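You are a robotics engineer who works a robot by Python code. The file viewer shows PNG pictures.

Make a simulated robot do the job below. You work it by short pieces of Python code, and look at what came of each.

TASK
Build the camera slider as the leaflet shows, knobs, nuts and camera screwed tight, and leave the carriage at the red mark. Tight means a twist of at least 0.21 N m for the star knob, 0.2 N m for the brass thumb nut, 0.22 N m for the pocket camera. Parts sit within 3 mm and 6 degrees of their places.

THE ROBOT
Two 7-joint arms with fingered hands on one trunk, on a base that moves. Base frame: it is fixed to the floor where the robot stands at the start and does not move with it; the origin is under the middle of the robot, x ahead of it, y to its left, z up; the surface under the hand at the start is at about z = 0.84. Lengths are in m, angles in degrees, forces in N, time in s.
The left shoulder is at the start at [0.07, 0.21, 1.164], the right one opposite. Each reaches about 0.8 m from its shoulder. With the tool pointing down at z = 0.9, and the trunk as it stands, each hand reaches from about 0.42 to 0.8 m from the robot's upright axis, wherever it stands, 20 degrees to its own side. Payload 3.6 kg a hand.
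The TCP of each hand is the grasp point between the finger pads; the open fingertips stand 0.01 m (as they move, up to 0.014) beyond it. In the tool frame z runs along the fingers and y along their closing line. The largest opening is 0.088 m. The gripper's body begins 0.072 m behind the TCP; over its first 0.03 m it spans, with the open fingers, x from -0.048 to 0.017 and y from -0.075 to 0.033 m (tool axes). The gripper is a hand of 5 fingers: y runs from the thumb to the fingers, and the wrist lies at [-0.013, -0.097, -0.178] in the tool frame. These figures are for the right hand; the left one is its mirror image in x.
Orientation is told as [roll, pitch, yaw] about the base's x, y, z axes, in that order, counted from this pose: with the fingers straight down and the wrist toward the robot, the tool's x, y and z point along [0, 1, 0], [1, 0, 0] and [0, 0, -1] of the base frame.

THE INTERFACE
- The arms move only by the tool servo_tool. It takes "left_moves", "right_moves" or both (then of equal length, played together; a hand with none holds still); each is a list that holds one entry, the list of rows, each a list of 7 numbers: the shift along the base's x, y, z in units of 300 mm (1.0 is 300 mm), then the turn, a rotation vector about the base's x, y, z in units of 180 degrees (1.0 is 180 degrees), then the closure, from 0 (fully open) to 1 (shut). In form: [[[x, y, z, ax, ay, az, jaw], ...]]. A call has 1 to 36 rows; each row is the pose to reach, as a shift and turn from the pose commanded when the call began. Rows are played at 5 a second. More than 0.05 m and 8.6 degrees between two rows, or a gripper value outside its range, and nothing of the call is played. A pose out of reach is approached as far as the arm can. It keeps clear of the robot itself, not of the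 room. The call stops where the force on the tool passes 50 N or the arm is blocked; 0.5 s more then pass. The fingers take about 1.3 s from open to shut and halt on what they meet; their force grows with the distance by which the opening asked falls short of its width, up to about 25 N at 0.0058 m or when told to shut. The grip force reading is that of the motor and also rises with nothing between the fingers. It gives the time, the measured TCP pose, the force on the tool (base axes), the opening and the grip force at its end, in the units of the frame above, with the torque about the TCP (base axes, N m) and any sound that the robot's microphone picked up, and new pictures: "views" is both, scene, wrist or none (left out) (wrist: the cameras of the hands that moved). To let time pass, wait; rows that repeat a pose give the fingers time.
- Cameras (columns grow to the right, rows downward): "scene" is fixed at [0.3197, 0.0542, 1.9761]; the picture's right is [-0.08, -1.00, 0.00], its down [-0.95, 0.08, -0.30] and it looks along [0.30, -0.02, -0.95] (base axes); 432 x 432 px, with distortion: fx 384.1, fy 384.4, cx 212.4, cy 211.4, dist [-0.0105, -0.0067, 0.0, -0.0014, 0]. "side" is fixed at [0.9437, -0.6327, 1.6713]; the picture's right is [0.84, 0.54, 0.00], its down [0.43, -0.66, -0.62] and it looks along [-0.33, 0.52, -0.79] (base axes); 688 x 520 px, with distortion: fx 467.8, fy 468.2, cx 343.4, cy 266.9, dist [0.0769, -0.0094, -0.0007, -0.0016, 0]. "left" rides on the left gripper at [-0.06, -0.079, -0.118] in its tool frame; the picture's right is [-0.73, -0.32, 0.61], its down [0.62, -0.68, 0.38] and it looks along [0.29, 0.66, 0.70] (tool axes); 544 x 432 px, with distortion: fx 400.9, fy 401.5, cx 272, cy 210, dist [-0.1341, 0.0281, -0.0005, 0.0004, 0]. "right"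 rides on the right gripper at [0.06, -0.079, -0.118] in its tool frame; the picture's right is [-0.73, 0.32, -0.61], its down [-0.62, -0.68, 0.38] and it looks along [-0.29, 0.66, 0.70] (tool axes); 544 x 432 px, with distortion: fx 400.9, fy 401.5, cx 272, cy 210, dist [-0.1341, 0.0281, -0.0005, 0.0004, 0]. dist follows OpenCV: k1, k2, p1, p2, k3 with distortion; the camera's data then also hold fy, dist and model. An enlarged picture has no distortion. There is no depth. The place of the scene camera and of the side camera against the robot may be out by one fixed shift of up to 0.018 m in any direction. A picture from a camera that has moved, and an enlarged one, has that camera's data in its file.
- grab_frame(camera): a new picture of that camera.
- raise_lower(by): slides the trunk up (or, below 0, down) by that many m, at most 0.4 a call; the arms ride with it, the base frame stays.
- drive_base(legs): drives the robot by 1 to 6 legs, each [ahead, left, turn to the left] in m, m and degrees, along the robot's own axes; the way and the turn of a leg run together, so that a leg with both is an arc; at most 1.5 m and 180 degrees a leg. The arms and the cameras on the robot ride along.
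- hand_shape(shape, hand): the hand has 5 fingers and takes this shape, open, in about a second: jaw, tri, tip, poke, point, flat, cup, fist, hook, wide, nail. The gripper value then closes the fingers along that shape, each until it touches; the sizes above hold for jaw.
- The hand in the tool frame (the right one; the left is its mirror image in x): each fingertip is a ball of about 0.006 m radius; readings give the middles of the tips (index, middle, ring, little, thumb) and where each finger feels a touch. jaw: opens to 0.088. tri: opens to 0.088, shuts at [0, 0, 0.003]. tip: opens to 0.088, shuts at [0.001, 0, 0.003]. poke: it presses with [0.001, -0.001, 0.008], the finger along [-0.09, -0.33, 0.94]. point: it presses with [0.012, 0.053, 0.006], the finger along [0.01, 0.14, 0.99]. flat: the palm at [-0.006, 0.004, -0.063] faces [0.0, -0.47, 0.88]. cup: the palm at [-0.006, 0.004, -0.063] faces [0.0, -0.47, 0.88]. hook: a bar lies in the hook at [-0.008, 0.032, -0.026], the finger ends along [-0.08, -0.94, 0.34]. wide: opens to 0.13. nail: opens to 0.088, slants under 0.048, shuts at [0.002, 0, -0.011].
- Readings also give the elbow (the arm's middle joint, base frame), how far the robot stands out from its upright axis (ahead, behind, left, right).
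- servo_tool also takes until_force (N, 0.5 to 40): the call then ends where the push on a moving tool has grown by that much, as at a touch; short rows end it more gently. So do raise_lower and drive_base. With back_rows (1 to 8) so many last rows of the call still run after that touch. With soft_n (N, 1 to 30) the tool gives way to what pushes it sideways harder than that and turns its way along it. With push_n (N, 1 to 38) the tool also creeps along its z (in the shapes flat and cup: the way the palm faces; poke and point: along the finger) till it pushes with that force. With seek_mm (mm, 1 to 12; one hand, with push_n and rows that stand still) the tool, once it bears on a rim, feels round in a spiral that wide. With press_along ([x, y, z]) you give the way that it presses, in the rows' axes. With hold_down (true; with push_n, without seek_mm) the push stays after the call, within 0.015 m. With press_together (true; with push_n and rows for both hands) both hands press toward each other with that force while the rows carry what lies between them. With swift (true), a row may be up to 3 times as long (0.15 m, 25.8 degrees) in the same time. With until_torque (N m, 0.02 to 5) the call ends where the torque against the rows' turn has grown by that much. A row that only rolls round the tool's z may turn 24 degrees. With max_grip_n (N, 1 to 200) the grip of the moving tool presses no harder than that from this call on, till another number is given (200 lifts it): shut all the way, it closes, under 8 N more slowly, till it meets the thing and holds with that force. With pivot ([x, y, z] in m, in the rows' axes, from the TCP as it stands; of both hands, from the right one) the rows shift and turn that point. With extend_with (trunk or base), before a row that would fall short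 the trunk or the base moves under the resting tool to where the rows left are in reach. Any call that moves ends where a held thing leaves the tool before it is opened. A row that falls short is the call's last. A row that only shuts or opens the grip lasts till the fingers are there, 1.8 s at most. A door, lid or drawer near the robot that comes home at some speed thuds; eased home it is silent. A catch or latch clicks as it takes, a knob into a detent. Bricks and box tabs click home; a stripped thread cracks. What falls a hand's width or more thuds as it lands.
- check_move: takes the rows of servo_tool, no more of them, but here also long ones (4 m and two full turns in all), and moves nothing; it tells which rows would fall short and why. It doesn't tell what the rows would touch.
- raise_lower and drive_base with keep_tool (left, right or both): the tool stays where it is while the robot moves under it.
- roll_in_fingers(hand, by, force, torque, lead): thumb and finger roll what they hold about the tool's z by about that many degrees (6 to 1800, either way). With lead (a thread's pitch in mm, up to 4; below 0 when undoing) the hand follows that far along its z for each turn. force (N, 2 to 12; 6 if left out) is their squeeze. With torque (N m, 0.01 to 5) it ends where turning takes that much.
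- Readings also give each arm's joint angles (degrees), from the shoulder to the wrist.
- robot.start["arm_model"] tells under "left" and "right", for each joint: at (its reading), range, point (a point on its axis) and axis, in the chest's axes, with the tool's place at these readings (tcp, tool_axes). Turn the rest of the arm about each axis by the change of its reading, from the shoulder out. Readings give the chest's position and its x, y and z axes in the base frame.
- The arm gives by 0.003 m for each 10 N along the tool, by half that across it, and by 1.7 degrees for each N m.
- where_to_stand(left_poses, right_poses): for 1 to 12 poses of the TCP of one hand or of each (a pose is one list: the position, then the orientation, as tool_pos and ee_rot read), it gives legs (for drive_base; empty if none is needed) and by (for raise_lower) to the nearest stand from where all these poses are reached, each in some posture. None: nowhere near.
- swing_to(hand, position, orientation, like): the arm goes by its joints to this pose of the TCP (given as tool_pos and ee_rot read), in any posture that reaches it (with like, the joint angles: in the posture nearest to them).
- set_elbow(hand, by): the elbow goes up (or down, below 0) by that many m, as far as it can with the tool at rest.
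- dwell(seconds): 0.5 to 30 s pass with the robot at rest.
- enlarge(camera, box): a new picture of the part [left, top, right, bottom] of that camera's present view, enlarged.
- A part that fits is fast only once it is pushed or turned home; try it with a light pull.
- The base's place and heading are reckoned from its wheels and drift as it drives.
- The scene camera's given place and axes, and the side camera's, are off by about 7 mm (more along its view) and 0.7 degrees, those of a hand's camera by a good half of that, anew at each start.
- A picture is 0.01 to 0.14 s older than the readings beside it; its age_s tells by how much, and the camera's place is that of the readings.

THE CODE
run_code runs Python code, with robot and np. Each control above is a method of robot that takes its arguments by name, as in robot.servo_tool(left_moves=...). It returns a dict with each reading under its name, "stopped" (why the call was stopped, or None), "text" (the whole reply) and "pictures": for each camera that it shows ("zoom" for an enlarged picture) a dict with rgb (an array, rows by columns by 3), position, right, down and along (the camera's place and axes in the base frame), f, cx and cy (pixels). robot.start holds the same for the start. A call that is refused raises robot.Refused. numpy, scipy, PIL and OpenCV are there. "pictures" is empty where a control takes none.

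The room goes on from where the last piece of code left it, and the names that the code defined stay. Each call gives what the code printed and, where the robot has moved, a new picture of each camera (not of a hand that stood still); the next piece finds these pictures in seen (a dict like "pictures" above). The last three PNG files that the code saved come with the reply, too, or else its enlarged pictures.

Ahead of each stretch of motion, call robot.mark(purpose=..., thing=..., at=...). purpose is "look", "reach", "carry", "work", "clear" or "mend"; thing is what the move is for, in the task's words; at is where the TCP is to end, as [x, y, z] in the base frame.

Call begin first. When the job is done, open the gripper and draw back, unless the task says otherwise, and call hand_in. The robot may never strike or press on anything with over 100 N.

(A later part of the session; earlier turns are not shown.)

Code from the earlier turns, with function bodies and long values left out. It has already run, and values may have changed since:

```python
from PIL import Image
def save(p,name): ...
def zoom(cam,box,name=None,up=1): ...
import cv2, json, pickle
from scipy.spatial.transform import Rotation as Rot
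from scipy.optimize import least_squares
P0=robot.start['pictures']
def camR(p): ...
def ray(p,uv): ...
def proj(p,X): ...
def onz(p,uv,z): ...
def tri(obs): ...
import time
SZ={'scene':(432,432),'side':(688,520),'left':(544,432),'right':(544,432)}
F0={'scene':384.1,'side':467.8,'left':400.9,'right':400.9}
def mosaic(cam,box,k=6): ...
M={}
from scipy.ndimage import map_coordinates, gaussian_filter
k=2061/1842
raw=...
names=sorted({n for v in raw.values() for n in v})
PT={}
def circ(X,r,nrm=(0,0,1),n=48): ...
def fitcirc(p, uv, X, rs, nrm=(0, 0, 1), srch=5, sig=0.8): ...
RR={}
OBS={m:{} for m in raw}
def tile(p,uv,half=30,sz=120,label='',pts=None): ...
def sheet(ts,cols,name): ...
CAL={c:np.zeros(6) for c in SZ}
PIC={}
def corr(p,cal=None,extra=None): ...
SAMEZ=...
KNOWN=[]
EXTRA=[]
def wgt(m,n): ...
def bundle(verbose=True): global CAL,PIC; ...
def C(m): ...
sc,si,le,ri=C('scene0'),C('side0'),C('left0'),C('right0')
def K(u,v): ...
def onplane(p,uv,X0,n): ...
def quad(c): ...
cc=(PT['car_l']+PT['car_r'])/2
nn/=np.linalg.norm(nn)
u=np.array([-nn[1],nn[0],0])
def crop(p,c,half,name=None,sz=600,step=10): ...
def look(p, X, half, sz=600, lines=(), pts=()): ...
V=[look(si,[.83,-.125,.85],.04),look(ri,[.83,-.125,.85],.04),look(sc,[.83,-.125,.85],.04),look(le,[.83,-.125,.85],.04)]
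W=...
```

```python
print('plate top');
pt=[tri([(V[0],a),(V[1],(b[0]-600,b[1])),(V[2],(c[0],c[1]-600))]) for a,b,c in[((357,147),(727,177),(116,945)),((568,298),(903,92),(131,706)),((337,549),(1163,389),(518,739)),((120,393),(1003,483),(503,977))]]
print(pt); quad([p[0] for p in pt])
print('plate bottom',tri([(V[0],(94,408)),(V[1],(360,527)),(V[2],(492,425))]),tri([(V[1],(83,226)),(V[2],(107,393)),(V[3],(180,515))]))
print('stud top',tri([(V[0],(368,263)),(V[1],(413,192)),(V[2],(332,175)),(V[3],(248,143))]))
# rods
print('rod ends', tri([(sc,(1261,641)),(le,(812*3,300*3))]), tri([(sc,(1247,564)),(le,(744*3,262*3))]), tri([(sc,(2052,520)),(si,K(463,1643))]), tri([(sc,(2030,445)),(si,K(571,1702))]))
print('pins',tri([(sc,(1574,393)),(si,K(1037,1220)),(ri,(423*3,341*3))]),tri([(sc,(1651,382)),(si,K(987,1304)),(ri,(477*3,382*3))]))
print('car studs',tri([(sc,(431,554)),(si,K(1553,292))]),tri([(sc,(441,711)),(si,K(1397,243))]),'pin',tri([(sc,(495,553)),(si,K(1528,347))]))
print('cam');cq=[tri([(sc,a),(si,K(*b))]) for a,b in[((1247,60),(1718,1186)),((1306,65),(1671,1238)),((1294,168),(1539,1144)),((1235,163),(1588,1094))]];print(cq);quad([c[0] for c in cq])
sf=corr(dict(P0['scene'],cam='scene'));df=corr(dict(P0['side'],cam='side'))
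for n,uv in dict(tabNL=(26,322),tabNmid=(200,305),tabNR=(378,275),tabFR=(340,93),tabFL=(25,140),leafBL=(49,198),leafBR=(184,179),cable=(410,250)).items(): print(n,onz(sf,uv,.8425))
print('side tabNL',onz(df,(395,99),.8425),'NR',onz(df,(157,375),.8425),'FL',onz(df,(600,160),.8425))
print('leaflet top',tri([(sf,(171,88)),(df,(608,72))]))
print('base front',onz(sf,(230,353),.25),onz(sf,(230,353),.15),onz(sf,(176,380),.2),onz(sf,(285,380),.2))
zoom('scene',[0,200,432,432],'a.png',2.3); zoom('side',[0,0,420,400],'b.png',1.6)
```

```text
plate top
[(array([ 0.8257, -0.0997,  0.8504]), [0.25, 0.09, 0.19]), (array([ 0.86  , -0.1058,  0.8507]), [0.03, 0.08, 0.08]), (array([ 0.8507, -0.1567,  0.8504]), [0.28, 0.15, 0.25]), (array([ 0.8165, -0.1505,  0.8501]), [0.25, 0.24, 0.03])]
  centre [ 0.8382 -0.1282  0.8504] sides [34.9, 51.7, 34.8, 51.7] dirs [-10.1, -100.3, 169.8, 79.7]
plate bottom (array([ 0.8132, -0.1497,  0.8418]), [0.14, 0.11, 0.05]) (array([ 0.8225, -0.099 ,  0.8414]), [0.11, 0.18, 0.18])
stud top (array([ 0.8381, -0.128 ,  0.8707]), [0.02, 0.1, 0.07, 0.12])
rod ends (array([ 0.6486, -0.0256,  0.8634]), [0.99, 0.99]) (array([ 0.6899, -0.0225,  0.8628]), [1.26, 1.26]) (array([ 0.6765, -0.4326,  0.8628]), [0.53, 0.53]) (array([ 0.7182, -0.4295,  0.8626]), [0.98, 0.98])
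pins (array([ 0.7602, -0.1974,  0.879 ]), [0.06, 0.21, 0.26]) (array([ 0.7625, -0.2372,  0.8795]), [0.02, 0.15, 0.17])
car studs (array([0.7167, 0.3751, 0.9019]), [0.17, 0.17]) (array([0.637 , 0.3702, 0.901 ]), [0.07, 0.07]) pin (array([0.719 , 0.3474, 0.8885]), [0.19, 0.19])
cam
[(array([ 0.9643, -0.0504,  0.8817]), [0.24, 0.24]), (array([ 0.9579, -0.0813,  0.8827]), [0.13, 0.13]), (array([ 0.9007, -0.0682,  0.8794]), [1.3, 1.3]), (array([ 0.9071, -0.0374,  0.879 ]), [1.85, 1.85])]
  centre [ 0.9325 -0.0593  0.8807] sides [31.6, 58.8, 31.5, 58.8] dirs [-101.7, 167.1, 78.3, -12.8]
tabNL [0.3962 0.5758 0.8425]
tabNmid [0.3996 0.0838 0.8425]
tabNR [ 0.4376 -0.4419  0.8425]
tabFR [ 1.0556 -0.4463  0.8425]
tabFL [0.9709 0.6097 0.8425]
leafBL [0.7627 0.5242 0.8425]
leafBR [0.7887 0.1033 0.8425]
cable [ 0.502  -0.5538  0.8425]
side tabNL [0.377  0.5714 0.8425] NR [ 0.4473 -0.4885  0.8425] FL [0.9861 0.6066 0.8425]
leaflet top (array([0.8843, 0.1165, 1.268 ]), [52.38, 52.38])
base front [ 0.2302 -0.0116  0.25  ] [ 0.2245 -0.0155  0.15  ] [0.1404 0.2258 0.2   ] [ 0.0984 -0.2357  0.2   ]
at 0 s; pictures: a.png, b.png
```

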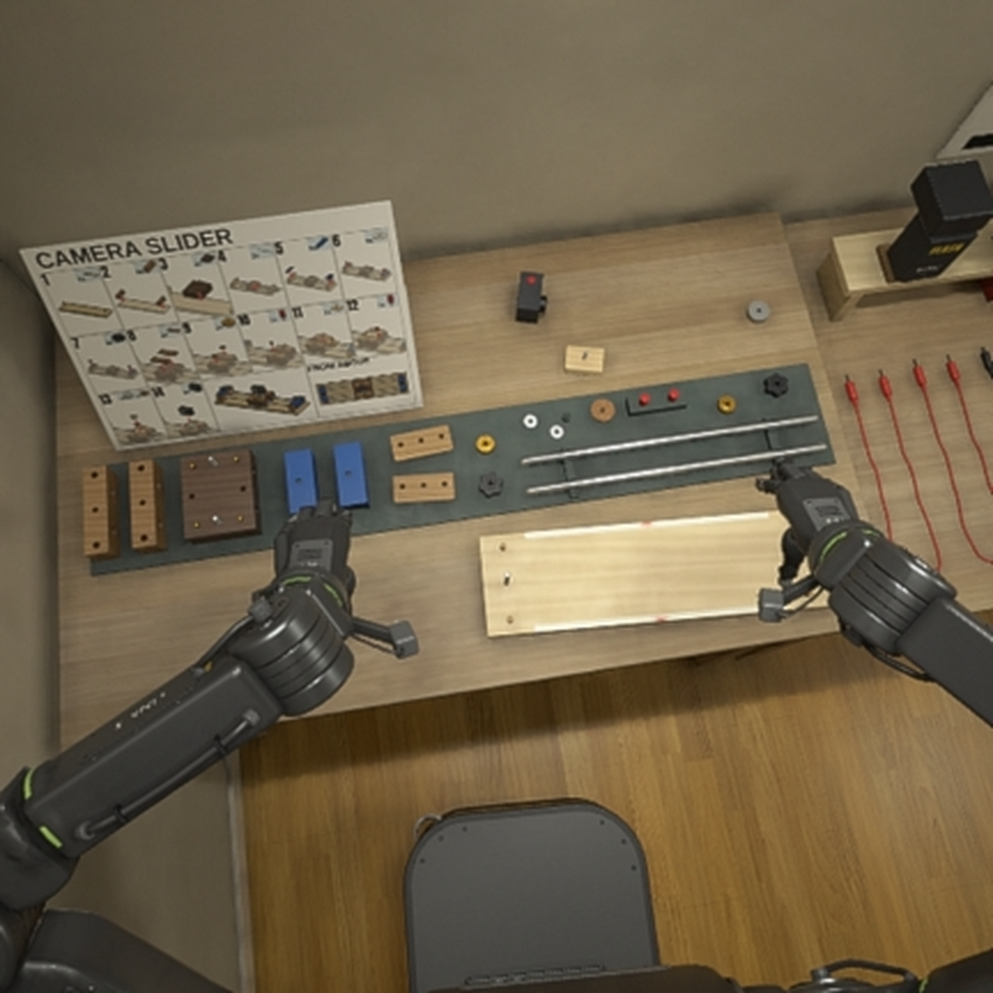

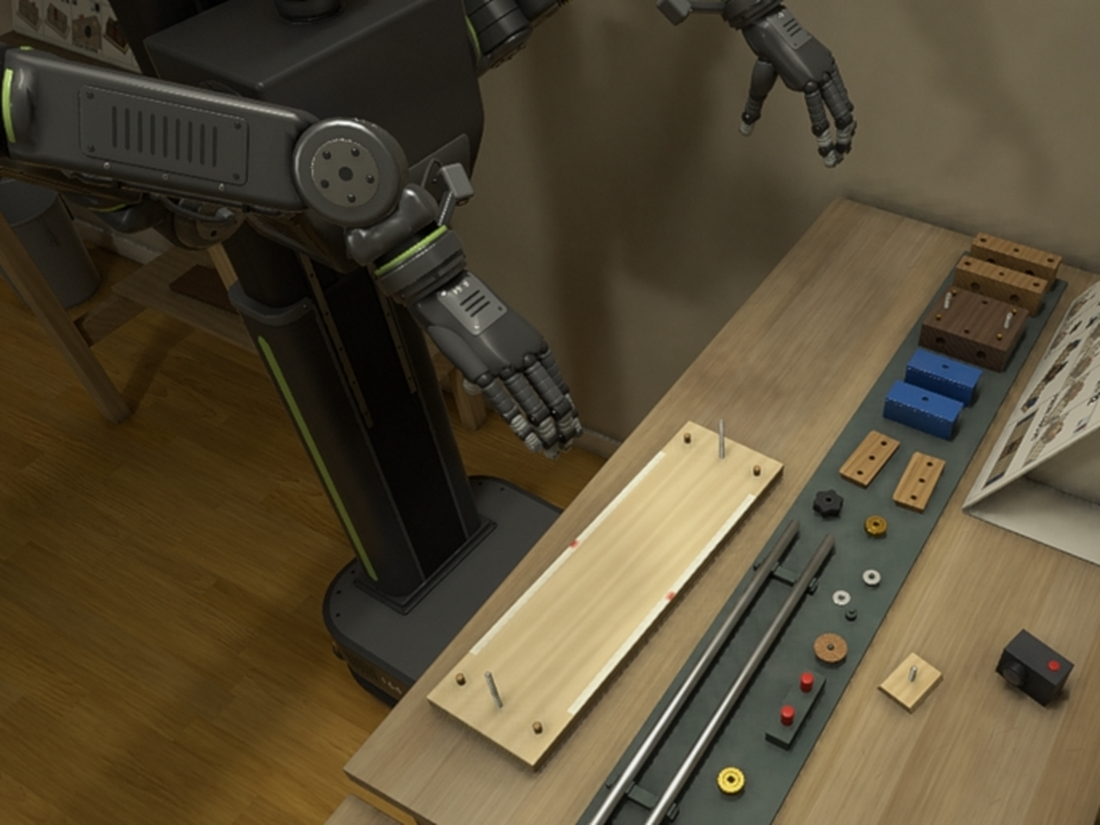

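```python
print('wall',onz(sf,(105,340),0),onz(sf,(111,425),0),'leaf top',tri([(sf,(171,88)),(df,(567,183))]),tri([(sf,(9,109)),(df,(608,72))]))
AM=robot.start['arm_model']
R0=np.array([[0,1,0],[1,0,0],[0,0,-1.]]).T
def Rrpy(rpy): return Rot.from_euler('xyz',rpy,degrees=True).as_matrix()@R0
def rpyR(R): return Rot.from_matrix(R@R0.T).as_euler('xyz',degrees=True)
def rod(a,t):
    Kx=np.array([[0,-a[2],a[1]],[a[2],0,-a[0]],[-a[1],a[0],0]]); return np.eye(3)+np.sin(t)*Kx+(1-np.cos(t))*Kx@Kx
def fk(h,q,full=False):
    m=AM[h];R=np.eye(3);t=np.zeros(3);ax=[];ps=[]
    for i in range(7):
        a=np.array(m['axis'][i]);a/=np.linalg.norm(a);p=np.array(m['point'][i]);ax.append(R@a);ps.append(R@p+t)
        Ri=rod(a,np.radians(q[i]-m['at'][i]));t=R@(p-Ri@p)+t;R=R@Ri
    X=R@np.array(m['tcp'])+t;Rt=R@np.array(m['tool_axes']).T
    return (X,Rt,np.array(ax),np.array(ps)) if full else (X,Rt)
def ik(h,X,R,q0,it=60):
    q=np.array(q0,float);rg=np.array(AM[h]['range'])
    for _ in range(it):
        x,Rt,ax,ps=fk(h,q,True);e=np.r_[X-x,.3*Rot.from_matrix(R@Rt.T).as_rotvec()]
        if np.linalg.norm(e)<3e-4:return q,True
        J=np.r_[np.cross(ax,x-ps).T,.3*ax.T]
        for _2 in range(3):
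            dq=np.degrees(J.T@np.linalg.solve(J@J.T+1e-4*np.eye(6),e));dq*=min(1,20/np.abs(dq).max())
            blk=((q<=rg[:,0]+2.01)&(dq<0))|((q>=rg[:,1]-2.01)&(dq>0))
            if not blk.any():break
            J=J.copy();J[:,blk]=0
        q=np.clip(q+dq,rg[:,0]+2,rg[:,1]-2)
    return q,False
def sols(h,X,rpy,base,n=6,seed=0):
    bx,by,bh,bz=base;Rb=Rot.from_euler('z',bh,degrees=True).as_matrix();Xc=Rb.T@(np.array(X)-[bx,by,bz]);Rc=Rb.T@Rrpy(rpy)
    rs=np.random.RandomState(seed);rg=np.array(AM[h]['range']);out=[]
    for i in range(n):
        q,ok=ik(h,Xc,Rc,AM[h]['at'] if i==0 else rs.uniform(rg[:,0],rg[:,1])*.8)
        if ok: out.append((min((q-rg[:,0]).min(),(rg[:,1]-q).min()),q))
    return sorted(out,key=lambda a:-a[0])
def wts(h,poses):
    r=robot.where_to_stand(**{h+'_poses':[list(map(float,p)) for p in poses]}); return r['text']
for nm_,h,ps in [('ebB94->R-90','left',[[.671,.468,.875,0,0,94],[.529,-.368,.96,0,0,-90],[.529,-.368,.89,0,0,-90]]),
 ('ebB-86->R-90','left',[[.671,.468,.875,0,0,-86],[.529,-.368,.96,0,0,-90],[.529,-.368,.89,0,0,-90]]),
 ('ebB4->R0','left',[[.671,.468,.875,0,0,4],[.529,-.368,.96,0,0,0],[.529,-.368,.89,0,0,0]]),
 ('ebA94','left',[[.667,.527,.875,0,0,94]]),('ebA4','left',[[.667,.527,.875,0,0,4]]),('ebB-86','left',[[.671,.468,.875,0,0,-86]]),
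 ('L90','left',[[.529,.011,.89,0,0,90]]),('L-90','left',[[.529,.011,.89,0,0,-90]]),('R-90','left',[[.529,-.368,.89,0,0,-90]]),
 ('car','left',[[.677,.373,.87,0,0,4],[.529,-.178,.885,0,0,0]]),('cam','right',[[.93,-.06,.865,0,0,78]]),('cam','right',[[.93,-.06,.865,0,0,-12]])]:
    print(nm_,wts(h,ps))
```

```text
wall [0.3293 0.5778 0.    ] [-0.0455  0.5537  0.    ] leaf top (array([0.9414, 0.1106, 1.1084]), [4.46, 4.46]) (array([0.9106, 0.5242, 1.1074]), [1.36, 1.36])
ebB94->R-90 legs: [[0.225, -0.075, 0.0]]
by: 0.0
ebB-86->R-90 legs: [[0.3, 0.0, 0.0], [0.0, 0.0, -15.0]]
by: 0.0
ebB4->R0 legs: [[0.15, -0.075, 0.0], [0.0, 0.0, -30.0]]
by: -0.1
ebA94 legs: [[0.15, 0.075, 0.0]]
by: 0.0
ebA4 legs: [[0.15, 0.075, 0.0]]
by: 0.0
ebB-86 legs: [[0.225, 0.15, 0.0]]
by: 0.0
L90 legs: [[0.075, -0.075, 0.0]]
by: 0.0
L-90 legs: []
by: -0.1
R-90 legs: [[0.15, -0.15, 0.0]]
by: 0.0
car legs: [[0.075, 0.0, 0.0]]
by: 0.0
cam legs: [[0.375, 0.0, 0.0]]
by: -0.1
cam legs: [[0.3, 0.15, 0.0]]
by: 0.0
at 0 s; pictures: scene, side
```

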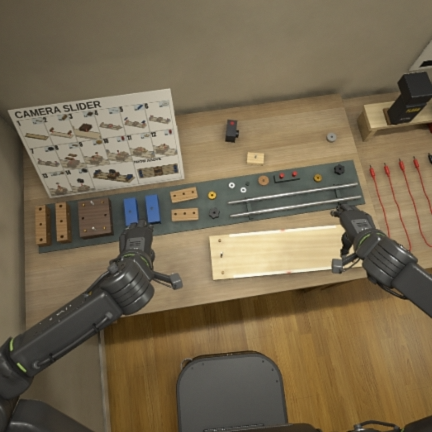

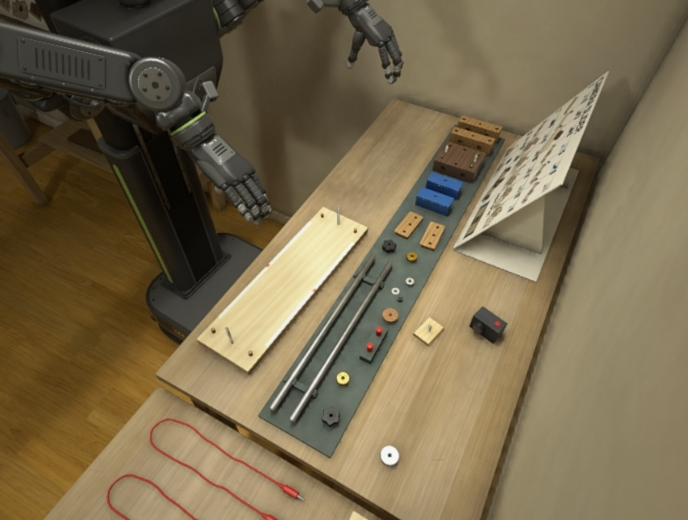

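```python
T=[('ebA','left',[.667,.527,.875],94),('ebB','left',[.671,.468,.875],94),('L90','left',[.529,.011,.89],90),('L90h','left',[.529,.011,.96],90),('L-90','left',[.529,.011,.89],-90),('R-90','left',[.529,-.368,.89],-90),('R-90h','left',[.529,-.368,.96],-90),
('car4','left',[.677,.373,.87],4),('car-86','left',[.677,.373,.87],-86),('carP0','left',[.529,-.178,.885],0),('carP-90','left',[.529,-.178,.885],-90),
('rod','right',[.665,-.27,.863],4),('rodin','right',[.502,-.65,.88],0),('rodin2','right',[.502,-.41,.88],0),
('capB-86','left',[.688,.2,.87],-86),('capA94','left',[.684,.268,.87],94),('L-30','left',[.529,.011,.915],-30),('R30','right',[.529,-.368,.915],30),('knobR','right',[.77,-.385,.855],0),
('railN','left',[.49,-.178,.90],0),('railN-90','left',[.49,-.178,.90],-90),('rail90','left',[.67,.108,.85],90),('Rcar0','right',[.529,-.178,.91],0),('Rcar45','right',[.529,-.178,.91],45),('plate','right',[.838,-.128,.86],0),('spacer','right',[.89,-.384,.85],0),('cam','right',[.93,-.06,.865],-12)]
def best(h,X,yaw,base):
    s=sols(h,X,[0,0,yaw],base,n=7)
    if not s: return '   -   '
    return '%3d/%3d'%(s[0][0],s[0][1][3])
B=[(.225,-.075,0,1.164),(.225,-.04,0,1.164),(.25,-.05,0,1.164),(.22,-.05,0,1.10),(.18,0,0,1.164),(.18,-.15,0,1.164),(.25,-.05,0,1.22)]
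t0=time.time();print(B)
for n,h,X,yaw in T: print('%9s'%n,[best(h,X,yaw,b) for b in B])
print(time.time()-t0)
```

```text
[(0.225, -0.075, 0, 1.164), (0.225, -0.04, 0, 1.164), (0.25, -0.05, 0, 1.164), (0.22, -0.05, 0, 1.1), (0.18, 0, 0, 1.164), (0.18, -0.15, 0, 1.164), (0.25, -0.05, 0, 1.22)]
      ebA ['  9/ 83', '  7/ 89', '  5/ 93', '  5/ 90', '  7/ 84', ' 18/ 50', ' 15/ 88']
      ebB [' 12/ 92', '  8/ 97', '  6/102', '  3/ 98', '  2/ 90', ' 14/ 66', '  8/ 97']
      L90 ['  5/124', '  3/118', '  2/124', '  2/122', '   -   ', '   -   ', '  2/119']
     L90h ['  2/127', '  2/121', '  2/127', '  2/122', '  2/107', '   -   ', '  2/125']
code15:23: RuntimeWarning: divide by zero encountered in scalar divide
  dq=np.degrees(J.T@np.linalg.solve(J@J.T+1e-4*np.eye(6),e));dq*=min(1,20/np.abs(dq).max())
     L-90 ['  5/138', '  7/136', '  2/142', '  4/139', ' 18/125', ' 15/128', '  7/136']
     R-90 ['  2/ 83', '   -   ', '   -   ', '   -   ', '   -   ', ' 14/ 93', '   -   ']
    R-90h ['  4/ 85', '   -   ', '   -   ', '   -   ', '   -   ', ' 18/ 95', '   -   ']
     car4 [' 30/109', ' 29/114', ' 26/117', ' 28/115', ' 33/110', ' 15/ 86', ' 23/112']
   car-86 ['  8/ 68', ' 13/ 76', ' 13/ 80', '  4/ 76', ' 17/ 71', '   -   ', ' 19/ 75']
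    carP0 ['  3/120', '   -   ', '   -   ', '  2/117', '   -   ', '  2/129', '   -   ']
  carP-90 [' 23/120', ' 28/115', ' 22/121', ' 24/119', ' 21/100', ' 22/121', ' 25/116']
      rod [' 13/130', ' 14/129', '  8/135', ' 10/133', ' 24/118', ' 10/119', '  2/128']
    rodin [' 22/105', ' 23/ 96', ' 23/100', ' 17/102', ' 34/ 81', ' 25/118', ' 31/ 96']
   rodin2 ['   -   ', '   -   ', '   -   ', '   -   ', '  9/134', '   -   ', '   -   ']
  capB-86 [' 27/ 94', ' 31/ 97', ' 32/103', ' 22/ 99', ' 29/ 88', ' 18/ 71', ' 30/ 98']
   capA94 ['  2/106', '   -   ', '  2/112', '   -   ', '  2/ 94', '  2/ 91', '  2/107']
     L-30 ['   -   ', '   -   ', '   -   ', '   -   ', '  3/140', '   -   ', '   -   ']
      R30 ['   -   ', '   -   ', '   -   ', '   -   ', '  9/129', '   -   ', '   -   ']
    knobR [' 27/102', ' 32/ 99', ' 32/106', ' 30/103', ' 29/ 83', ' 16/ 94', ' 23/101']
    railN ['   -   ', '   -   ', '   -   ', '  2/121', '   -   ', '  2/135', '   -   ']
 railN-90 [' 15/128', ' 21/122', ' 16/127', ' 18/125', ' 21/108', ' 13/130', ' 20/123']
   rail90 ['   -   ', '   -   ', '   -   ', '  3/106', '  2/ 86', '  2/ 98', '   -   ']
    Rcar0 ['   -   ', '   -   ', '   -   ', '   -   ', '   -   ', '   -   ', '   -   ']
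   Rcar45 ['   -   ', '   -   ', '   -   ', '   -   ', '   -   ', '  3/140', '   -   ']
    plate [' 14/ 82', ' 11/ 85', ' 12/ 91', ' 19/ 87', ' 19/ 73', ' 25/ 56', ' 14/ 86']
   spacer [' 39/ 66', ' 40/ 63', ' 34/ 73', ' 22/ 67', ' 27/ 29', ' 41/ 51', ' 27/ 66']
      cam ['  6/ 13', ' 16/ 34', ' 10/ 48', '  4/ 36', '   -   ', '   -   ', ' 20/ 38']
77.17997336387634
at 0 s; pictures: none, as the robot has not moved
```

```python
def unit(v): v=np.array(v,float); return v/np.linalg.norm(v,axis=-1,keepdims=True)
GEO={}
for h in('left','right'):
    m=AM[h];A=unit(m['axis']);Pp=np.array(m['point']);S_=Pp[1];W_=Pp[5]
    q4=np.arange(2,144.01,.25);Ws=Rot.from_rotvec(np.outer(np.radians(q4-m['at'][3]),A[3])).apply(W_-Pp[3])+Pp[3]
    GEO[h]=dict(A=A,P=Pp,S=S_,W=W_,q4=q4,d=np.linalg.norm(Ws-S_,axis=1),Rt=np.array(m['tool_axes']).T,tcp=np.array(m['tcp']),at=np.array(m['at']),rg=np.array(m['range']))
def ang(a,u,v):
    u=u-(u*a).sum(-1,keepdims=True)*a;v=v-(v*a).sum(-1,keepdims=True)*a;return np.arctan2((np.cross(u,v)*a).sum(-1),(u*v).sum(-1))
def dec3(Rm,a,b,c):
    v=Rm.apply(c);out=[];n=np.cross(a,b)
    al=v@a;ga=np.sqrt(np.maximum(0,1-al**2))
    for s in(1,-1):
        z=np.outer(al,a)+s*np.outer(ga,n);t2=ang(b,np.tile(c,(len(z),1)),z);t1=ang(a,z,v)
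        Rr=(Rot.from_rotvec(np.outer(t1,a))*Rot.from_rotvec(np.outer(t2,b))).inv()*Rm
        t3=ang(c,np.tile(b,(len(z),1)),Rr.apply(b));out.append(np.degrees(np.c_[t1,t2,t3]))
    return out
def allik(h,X,R,base,npsi=72):
    g=GEO[h];bx,by,bh,bz=base;Rb=Rot.from_euler('z',bh,degrees=True).as_matrix();Xc=Rb.T@(np.array(X)-[bx,by,bz]);Rd=Rb.T@R@g['Rt'].T
    Wd=Xc+Rd@(g['W']-g['tcp']);d=np.linalg.norm(Wd-g['S']);i0=g['d'].argmax()
    if d>g['d'][i0] or d<g['d'][-1]:return None
    q4=np.interp(-d,-g['d'][i0:],g['q4'][i0:]);R4=Rot.from_rotvec(g['A'][3]*np.radians(q4-g['at'][3]));w=R4.apply(g['W']-g['P'][3])+g['P'][3]-g['S']
    u=unit(Wd-g['S']);ax=np.cross(unit(w),u);Ra=Rot.from_rotvec(unit(ax)*np.arctan2(np.linalg.norm(ax),unit(w)@u))
    Rs=Rot.from_rotvec(np.outer(np.linspace(0,2*np.pi,npsi,endpoint=False),u))*Ra;Rw=(Rs*R4).inv()*Rot.from_matrix(Rd)
    E=Rs.apply(g['P'][3]-g['S'])+g['S'];Q=[];EE=[]
    for a in dec3(Rs,*g['A'][:3]):
        for b in dec3(Rw,*g['A'][4:]):
            Q.append(np.c_[a,np.full(npsi,q4-g['at'][3]),b]+g['at']);EE.append(E)
    Q=np.vstack(Q);E=np.vstack(EE);mid=g['rg'].mean(1);Q=(Q-mid+180)%360-180+mid
    mg=np.minimum(Q-g['rg'][:,0],g['rg'][:,1]-Q).min(1);mg=np.minimum(mg,q4-15)
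    Ew=E@Rb.T+[bx,by,bz]
    ok=(Ew[:,2]>0.98)&(Ew[:,1]<.51)&((np.abs(E[:,1])>.2)|(E[:,0]>.22))
    return Q,np.where(ok,mg,-99),Ew
def marg(h,X,R,base):
    r=allik(h,X,R,base); return -99 if r is None else r[1].max()
def Ry(yaw,lean=0,pitch=0):
    # lean about the closing axis (tool y), pitch about tool x
    return Rrpy([0,0,yaw])@Rot.from_euler('yx',[lean,pitch],degrees=True).as_matrix()
r=allik('left',[.507,.173,1.1553],Rrpy([0,.1,.1]),(0.0029,0,0,1.1645),360);i=np.abs(r[0]-AM['left']['at']).sum(1).argmin();print(r[0][i],r[2][i],GEO['left']['d'].max())
print(Ry(94,15)[:,2],Ry(0,0,15)[:,2])
T=[('ebA','left',[.667,.527,.875],(94,0)),('ebA l','left',[.667,.527,.875],(94,-15)),('ebB','left',[.671,.468,.875],(94,0)),('L-90','left',[.529,.011,.89],(-90,0)),('L-90 l','left',[.529,.011,.89],(-90,-15)),('R-90','left',[.529,-.368,.89],(-90,0)),('R-90 l','left',[.529,-.368,.89],(-90,-15)),
('car4','left',[.677,.373,.87],(4,0)),('car94','left',[.677,.373,.87],(94,0)),('carP0','left',[.529,-.178,.885],(0,0)),('carP-90','left',[.529,-.178,.885],(-90,0)),
('rod','right',[.665,-.27,.863],(4,0)),('rodin','right',[.502,-.65,.88],(0,0)),('rodin2','right',[.502,-.41,.88],(0,0)),
('capB-86','left',[.688,.2,.87],(-86,0)),('capB R94','right',[.688,.2,.87],(94,0)),('R R90','right',[.529,-.368,.9],(90,0)),('capA94','left',[.684,.268,.87],(94,0)),('L-45','left',[.529,.011,.915],(-45,0)),('R45','right',[.529,-.368,.915],(45,0)),('knobR','right',[.77,-.385,.855],(0,0)),
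('railF','left',[.57,-.178,.90],(0,0)),('railN-90','left',[.49,-.178,.90],(-90,0)),('rail90','left',[.67,.108,.85],(90,0)),('rail-90','left',[.735,.108,.85],(-83,0)),('Rcar0','right',[.529,-.178,.91],(0,0)),('Rcar60','right',[.529,-.178,.91],(60,0)),('plate','right',[.838,-.128,.86],(0,0)),('spacer','right',[.89,-.384,.85],(0,0)),('cam','right',[.93,-.06,.865],(-12,0))]
B=[(.15,-.13,0,1.164),(.12,-.12,0,1.164),(.12,-.12,0,1.10),(.10,-.15,0,1.164),(.10,-.15,0,1.10),(.10,-.15,0,1.05),(.05,-.15,0,1.164),(.05,-.15,0,1.10),(.12,-.12,0,1.24),(.15,-.18,0,1.12)]
t0=time.time();print(B)
for n,h,X,o in T: print('%9s'%n,''.join('%6d'%marg(h,X,Ry(*o),b) for b in B))
print(time.time()-t0)
```

```text
[ 128.6963   49.4856 -105.3938  112.5648   85.7167  -76.7249   63.4994] [0.2468 0.4254 1.2971] 0.6008357713436094
[-0.2582 -0.0181 -0.9659] [-0.2588  0.     -0.9659]
[(0.15, -0.13, 0, 1.164), (0.12, -0.12, 0, 1.164), (0.12, -0.12, 0, 1.1), (0.1, -0.15, 0, 1.164), (0.1, -0.15, 0, 1.1), (0.1, -0.15, 0, 1.05), (0.05, -0.15, 0, 1.164), (0.05, -0.15, 0, 1.1), (0.12, -0.12, 0, 1.24), (0.15, -0.18, 0, 1.12)]
      ebA     29    14    22   -99   -99   -99   -99   -99   -99    -2
    ebA l     34    35    33    16    25    27   -99   -99    27    34
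      ebB     28    30    29     8    19    21   -99   -99    22    35
     L-90     21    28    25    33    29    27    31    28    34    21
   L-90 l     31    28    25    25    21    19    22    19    31    21
     R-90     16    13    14    18    19    19    14    15    12    26
   R-90 l     15    10    11    15    16    16     6     9     7    25
     car4     44    43    37    45    38    31    30    36    53    40
    car94     16    17    17    23    21    22   -99     9    19    22
    carP0     15    16    18    16    18    21    17    20    12    11
  carP-90     30    38    35    39    36    36    40    37    41    23
      rod     23    26    24    27    26    25    30    28    30    22
    rodin     33    39    36    36    33    32    44    41    46    21
   rodin2    -99     3   -99     5     1     1    15    12    12   -99
  capB-86     18    15    12     5     4     1   -99   -99    16     9
 capB R94    -99   -99   -99   -99   -99   -99   -99   -99   -99   -99
    R R90     25    25    25    29    23    22    27    22    33    20
   capA94      6     6     6    10    10     9    18    16     8    10
     L-45      4    10     8    15    13    14    26    24    16     4
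      R45      8    15    13    17    15    16    28    27    21     4
    knobR     36    38    34    38    34    31    31    37    44    31
    railF     17    18    20    18    21    22    20    20    16    18
 railN-90     21    28    26    29    27    27    39    39    34    14
   rail90      3     2     0     2     0     0     3     0     4     0
  rail-90     24    19    18   -99     8     6   -99   -99     4    17
    Rcar0      6    10     8    15    16    16    18    20    10    11
   Rcar60     11    17    15    23    21    21    34    32    23    13
    plate     24     4    19   -99   -99   -99   -99   -99   -99    15
   spacer     12   -99   -99   -99   -99   -99   -99   -99   -99    23
      cam    -99   -99   -99   -99   -99   -99   -99   -99   -99   -99
1.4678137302398682
at 0 s; pictures: none, as the robot has not moved
```

```python
ST=dict(robot.start); LOG=[]
def upd(r,show=True,hs=('left','right')):
    for a,b in r.items():
        if a not in('pictures','text'): ST[a]=b
    LOG.append({a:b for a,b in r.items() if a!='pictures'})
    if show:
        print('t',r.get('t'),'stopped:',r.get('stopped'))
        for h in hs:
            if h+'_tool_pos' in r: print(' ',h,r[h+'_tool_pos'],r[h+'_ee_rot'],'F',r[h+'_ft_force'],'T',r[h+'_ft_torque'],'w',r[h+'_grip_width'],'g',r[h+'_finger_force'],'q',r[h+'_joint angles'])
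        known=('_tool_pos','_ee_rot','_ft_force','_ft_torque','_grip_width','_finger_force','_joint angles','_shape','_fingertips','_elbow')
        for l in r['text'].split('\n'):
            a=l.split(':')[0]
            if a.endswith(known) or a in('t','stands out','chest axes','trunk travel left (down, up)','robot x, y, heading','chest position'): continue
            print('   |',l)
    return r
def pose(h): return np.array(ST[h+'_tool_pos'],float),Rrpy(ST[h+'_ee_rot'])
robot.mark(purpose='reach',thing='end block',at=[.667,.527,.875])
r=robot.drive_base(legs=[[0.13,-0.12,0]]); print(r['text']); upd(r,False)
```

```text
t: 2.4
left_tool_pos: [0.6383, 0.048, 1.1546]
left_ee_rot: [0.0, 0.1, -0.3]
left_ft_force: [-0.2, -0.8, 0.4]
left_ft_torque: [-0.01, 0.01, 0.04]
left_grip_width: 0.0877
left_finger_force: 0.0
left_shape: jaw
left_fingertips: [[-0.0043, 0.0486, 0.0016], [0.0088, 0.0497, 0.0035], [0.0222, 0.0504, -0.0004], [0.0368, 0.048, -0.0162], [0.0004, -0.0499, 0.0012]]
left_joint angles: [129.3, 49.9, -105.5, 113.1, 85.9, -76.8, 63.5]
left_elbow: [0.3786, 0.3017, 1.2963]
right_tool_pos: [0.6413, -0.3735, 1.1321]
right_ee_rot: [0.0, 0.1, -0.1]
right_ft_force: [-0.4, -0.1, 1.0]
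right_ft_torque: [-0.01, 0.02, -0.01]
right_grip_width: 0.0875
right_finger_force: 0.1
right_shape: jaw
right_fingertips: [[0.0052, 0.0488, 0.0021], [-0.0093, 0.0501, 0.0028], [-0.023, 0.0503, -0.0001], [-0.0358, 0.048, -0.0157], [-0.0005, -0.0515, 0.0015]]
right_joint angles: [-19.3, 135.7, 27.0, 113.8, -79.4, 47.2, -128.0]
right_elbow: [0.3015, -0.5408, 1.3715]
trunk travel left (down, up): [-0.7, 0.24]
robot x, y, heading: [0.1305, -0.1259, 0.0]
stands out: [0.575, 0.267, 0.496, 0.493]
chest position: [0.1328, -0.1243, 1.1639]
chest axes: [[1.0, -0.0034, -0.0022], [0.0034, 1.0, -0.0001], [0.0022, 0.0001, 1.0]]
at 2 s; pictures: scene, right, left, side
```

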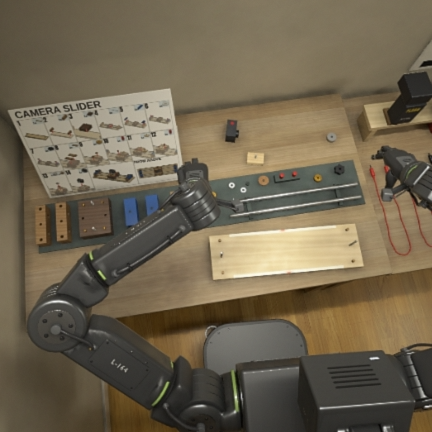

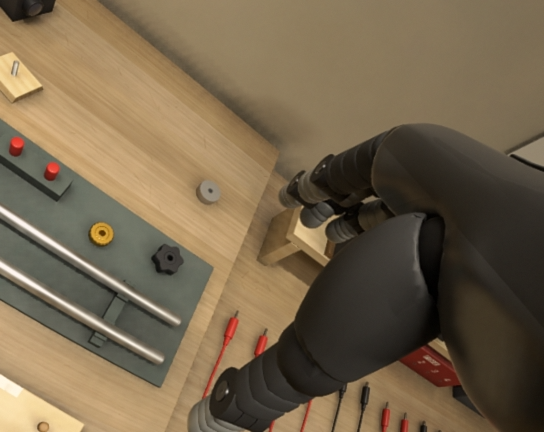

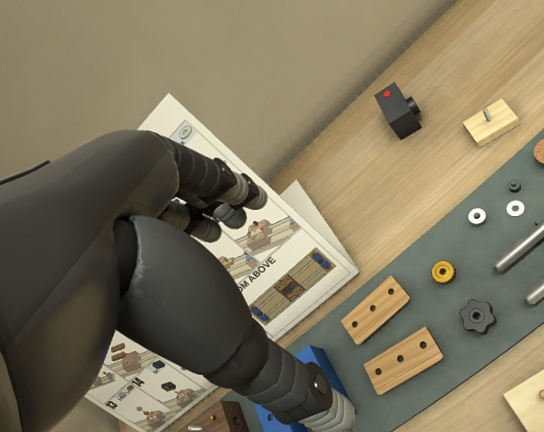

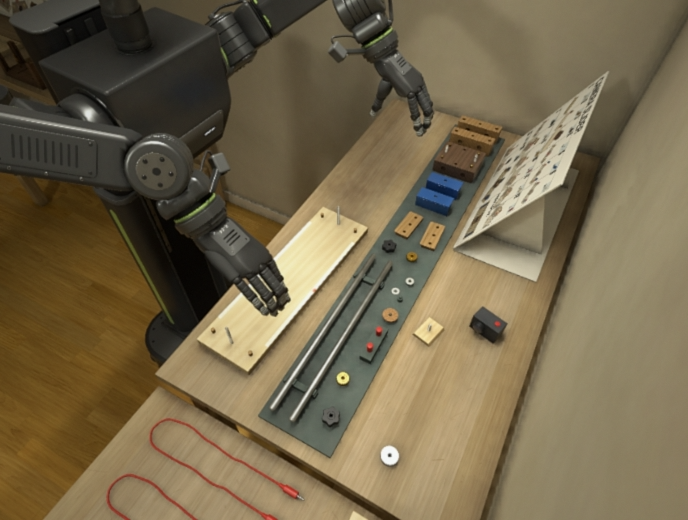

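```python
STAND=1; SOFF={0:np.zeros(3),1:np.zeros(3)}; REF=1     # odometry -> map: (dx,dy,dtheta) about the point SPIV
SPIV=np.array([.1,-.1,0])
for m in('left0','right0'): M[m]['stand']=0
def Rz(t): return rod(np.array([0,0,1.]),t)
def o2m(X,R=None,s=None):
    d=SOFF[STAND if s is None else s];Q=Rz(d[2]);Y=Q@(np.array(X)-SPIV)+SPIV+[d[0],d[1],0];return Y if R is None else (Y,Q@R)
def m2o(X,R=None,s=None):
    d=SOFF[STAND if s is None else s];Q=Rz(d[2]).T;Y=Q@(np.array(X)-SPIV-[d[0],d[1],0])+SPIV;return Y if R is None else (Y,Q@R)
def corr(p,extra=None):
    cam=p['cam']; c=CAL[cam].copy()
    if extra is not None: c=c+extra
    R=camR(p); R2=R@Rot.from_rotvec(c[:3]).as_matrix(); q=dict(p)
    if cam in('scene','side'): q['position']=np.array(p['position'])+c[3:]
    else: q['position'],R2=o2m(np.array(p['position'])+R@c[3:],R2,p['stand'])
    q['right'],q['down'],q['along']=R2.T; return q
class View:
    def __init__(s,cam,key=None):
        s.cam=cam;s.key=key;s.full=dict(robot.grab_frame(camera=cam)['pictures'][cam],cam=cam,stand=STAND);s.z=[]
        s.virt={a:s.full[a] for a in('position','right','down','along','cam','stand')};s.virt.update(f=F0[cam]*6,cx=0.,cy=0.)
        s.tool={h:pose(h) for h in('left','right')}
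    def c(s,p=None): return corr(s.virt if p is None else p,PIC.get(s.key))
    def inside(s,X,mg=3):
        if np.dot(np.array(X)-s.c()['position'],s.c()['along'])<.03: return False
        n=proj(s.c(),X)/s.virt['f']
        if np.linalg.norm(n)>1.1: return False
        u=proj(s.c(s.full),X);W,H=SZ[s.cam];return mg<u[0]<W-mg and mg<u[1]<H-mg
    def get(s,X,half=.012):
        W,H=SZ[s.cam];dist=np.dot(np.array(X)-s.c()['position'],s.c()['along']);hn=half/dist
        for z in s.z:
            q=s.c(z);u=proj(q,X);m=hn*z['f']
            if m<u[0]<W-m and m<u[1]<H-m and z['f']*hn>min(H/5,.8*hn*6*F0[s.cam]): return q
        u=proj(s.c(s.full),X);bh=min(H,max(H/6,2.1*hn*F0[s.cam]));bw=bh*W/H
        l=min(max(u[0]-bw/2,0),W-bw);t=min(max(u[1]-bh/2,0),H-bh)
        z=dict(zoom(s.cam,[l,t,l+bw,t+bh]),cam=s.cam,stand=s.virt['stand']);s.z.append(z);return s.c(z)
    def tov(s,q,uv): return (np.array(uv,float)-[q['cx'],q['cy']])/q['f']*s.virt['f']
    def look(s,X,half,sz=600,lines=(),pts=()): return look(s.get(X,half),X,half,sz,lines,pts)
    def fit(s,X,r,srch=.004,nrm=(0,0,1),dr=.0002):
        q=s.get(X,r+srch+.002);dist=np.dot(np.array(X)-q['position'],q['along']);px=q['f']/dist
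        # bring to about 5 px per mm at most
        if px>4500: q=look(q,X,r+srch+.003,int(2*(r+srch+.003)*4000));px=q['f']/dist
        uv,rr,sc_=fitcirc(q,proj(q,X),X,[r-dr,r,r+dr] if dr else [r],nrm,srch*px)
        return s.tov(q,uv),rr,sc_,q,uv
RAD={n:.0045 for n in('ebA_f','ebA_n','ebB_f','ebB_n')};RAD.update({n:.0037 for n in('ebA_m','ebB_m','capA','capB')});RAD.update({n:.0035 for n in names if n[:3] in('rf_','rn_','car')})
RAD.update(w1=.0088,w2=.0088,cork=.0159,spacer=.0149,button=.0048)
def survey(v,ns,srch=.005):
    out={};ts=[]
    for n in ns:
        if not v.inside(PT[n],6): continue
        uvv,rr,s_,q,uv=v.fit(PT[n],RAD[n],srch);px=q['f']/np.dot(PT[n]-q['position'],q['along'])
        out[n]=uvv;t=tile(q,uv,(RAD[n]+.004)*px,110,v.cam[:2]+' '+n);d=(uv-proj(q,PT[n]))/px*1000
        cv2.putText(t,'%.1f %.1f s%.1f'%(d[0],d[1],s_),(2,104),0,.36,(255,255,0),1);ts.append(t)
    return out,ts
def addobs(v,key,out,drop=()):
    v.key=key;M[key]=v.virt;OBS.setdefault(key,{}).update({n:u for n,u in out.items() if n not in drop})
vl,vr,vs,vd=View('left'),View('right'),View('scene'),View('side')
ol,t1=survey(vl,RAD,.007);orr,t2=survey(vr,RAD,.007)
sheet(t1+t2,8,'a.png')
Q1=[vs.look([.53,-.368,.875],.08),vd.look([.53,-.368,.875],.08),vr.look(PT['dFR'],.03),vr.look(PT['knobR'],.03)]
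sheet([q['rgb'] for q in Q1],2,'b.png')
XL,RL=pose('left');XR,RR_=pose('right')
Q2=[vs.look(XL+RL@[0,0,-.07],.11),vd.look(XL+RL@[0,0,-.07],.11),vs.look(XR+RR_@[0,0,-.07],.11),vd.look(XR+RR_@[0,0,-.07],.11)]
sheet([q['rgb'] for q in Q2],2,'c.png')
```

```text
at 2 s; pictures: a.png, b.png, c.png
```

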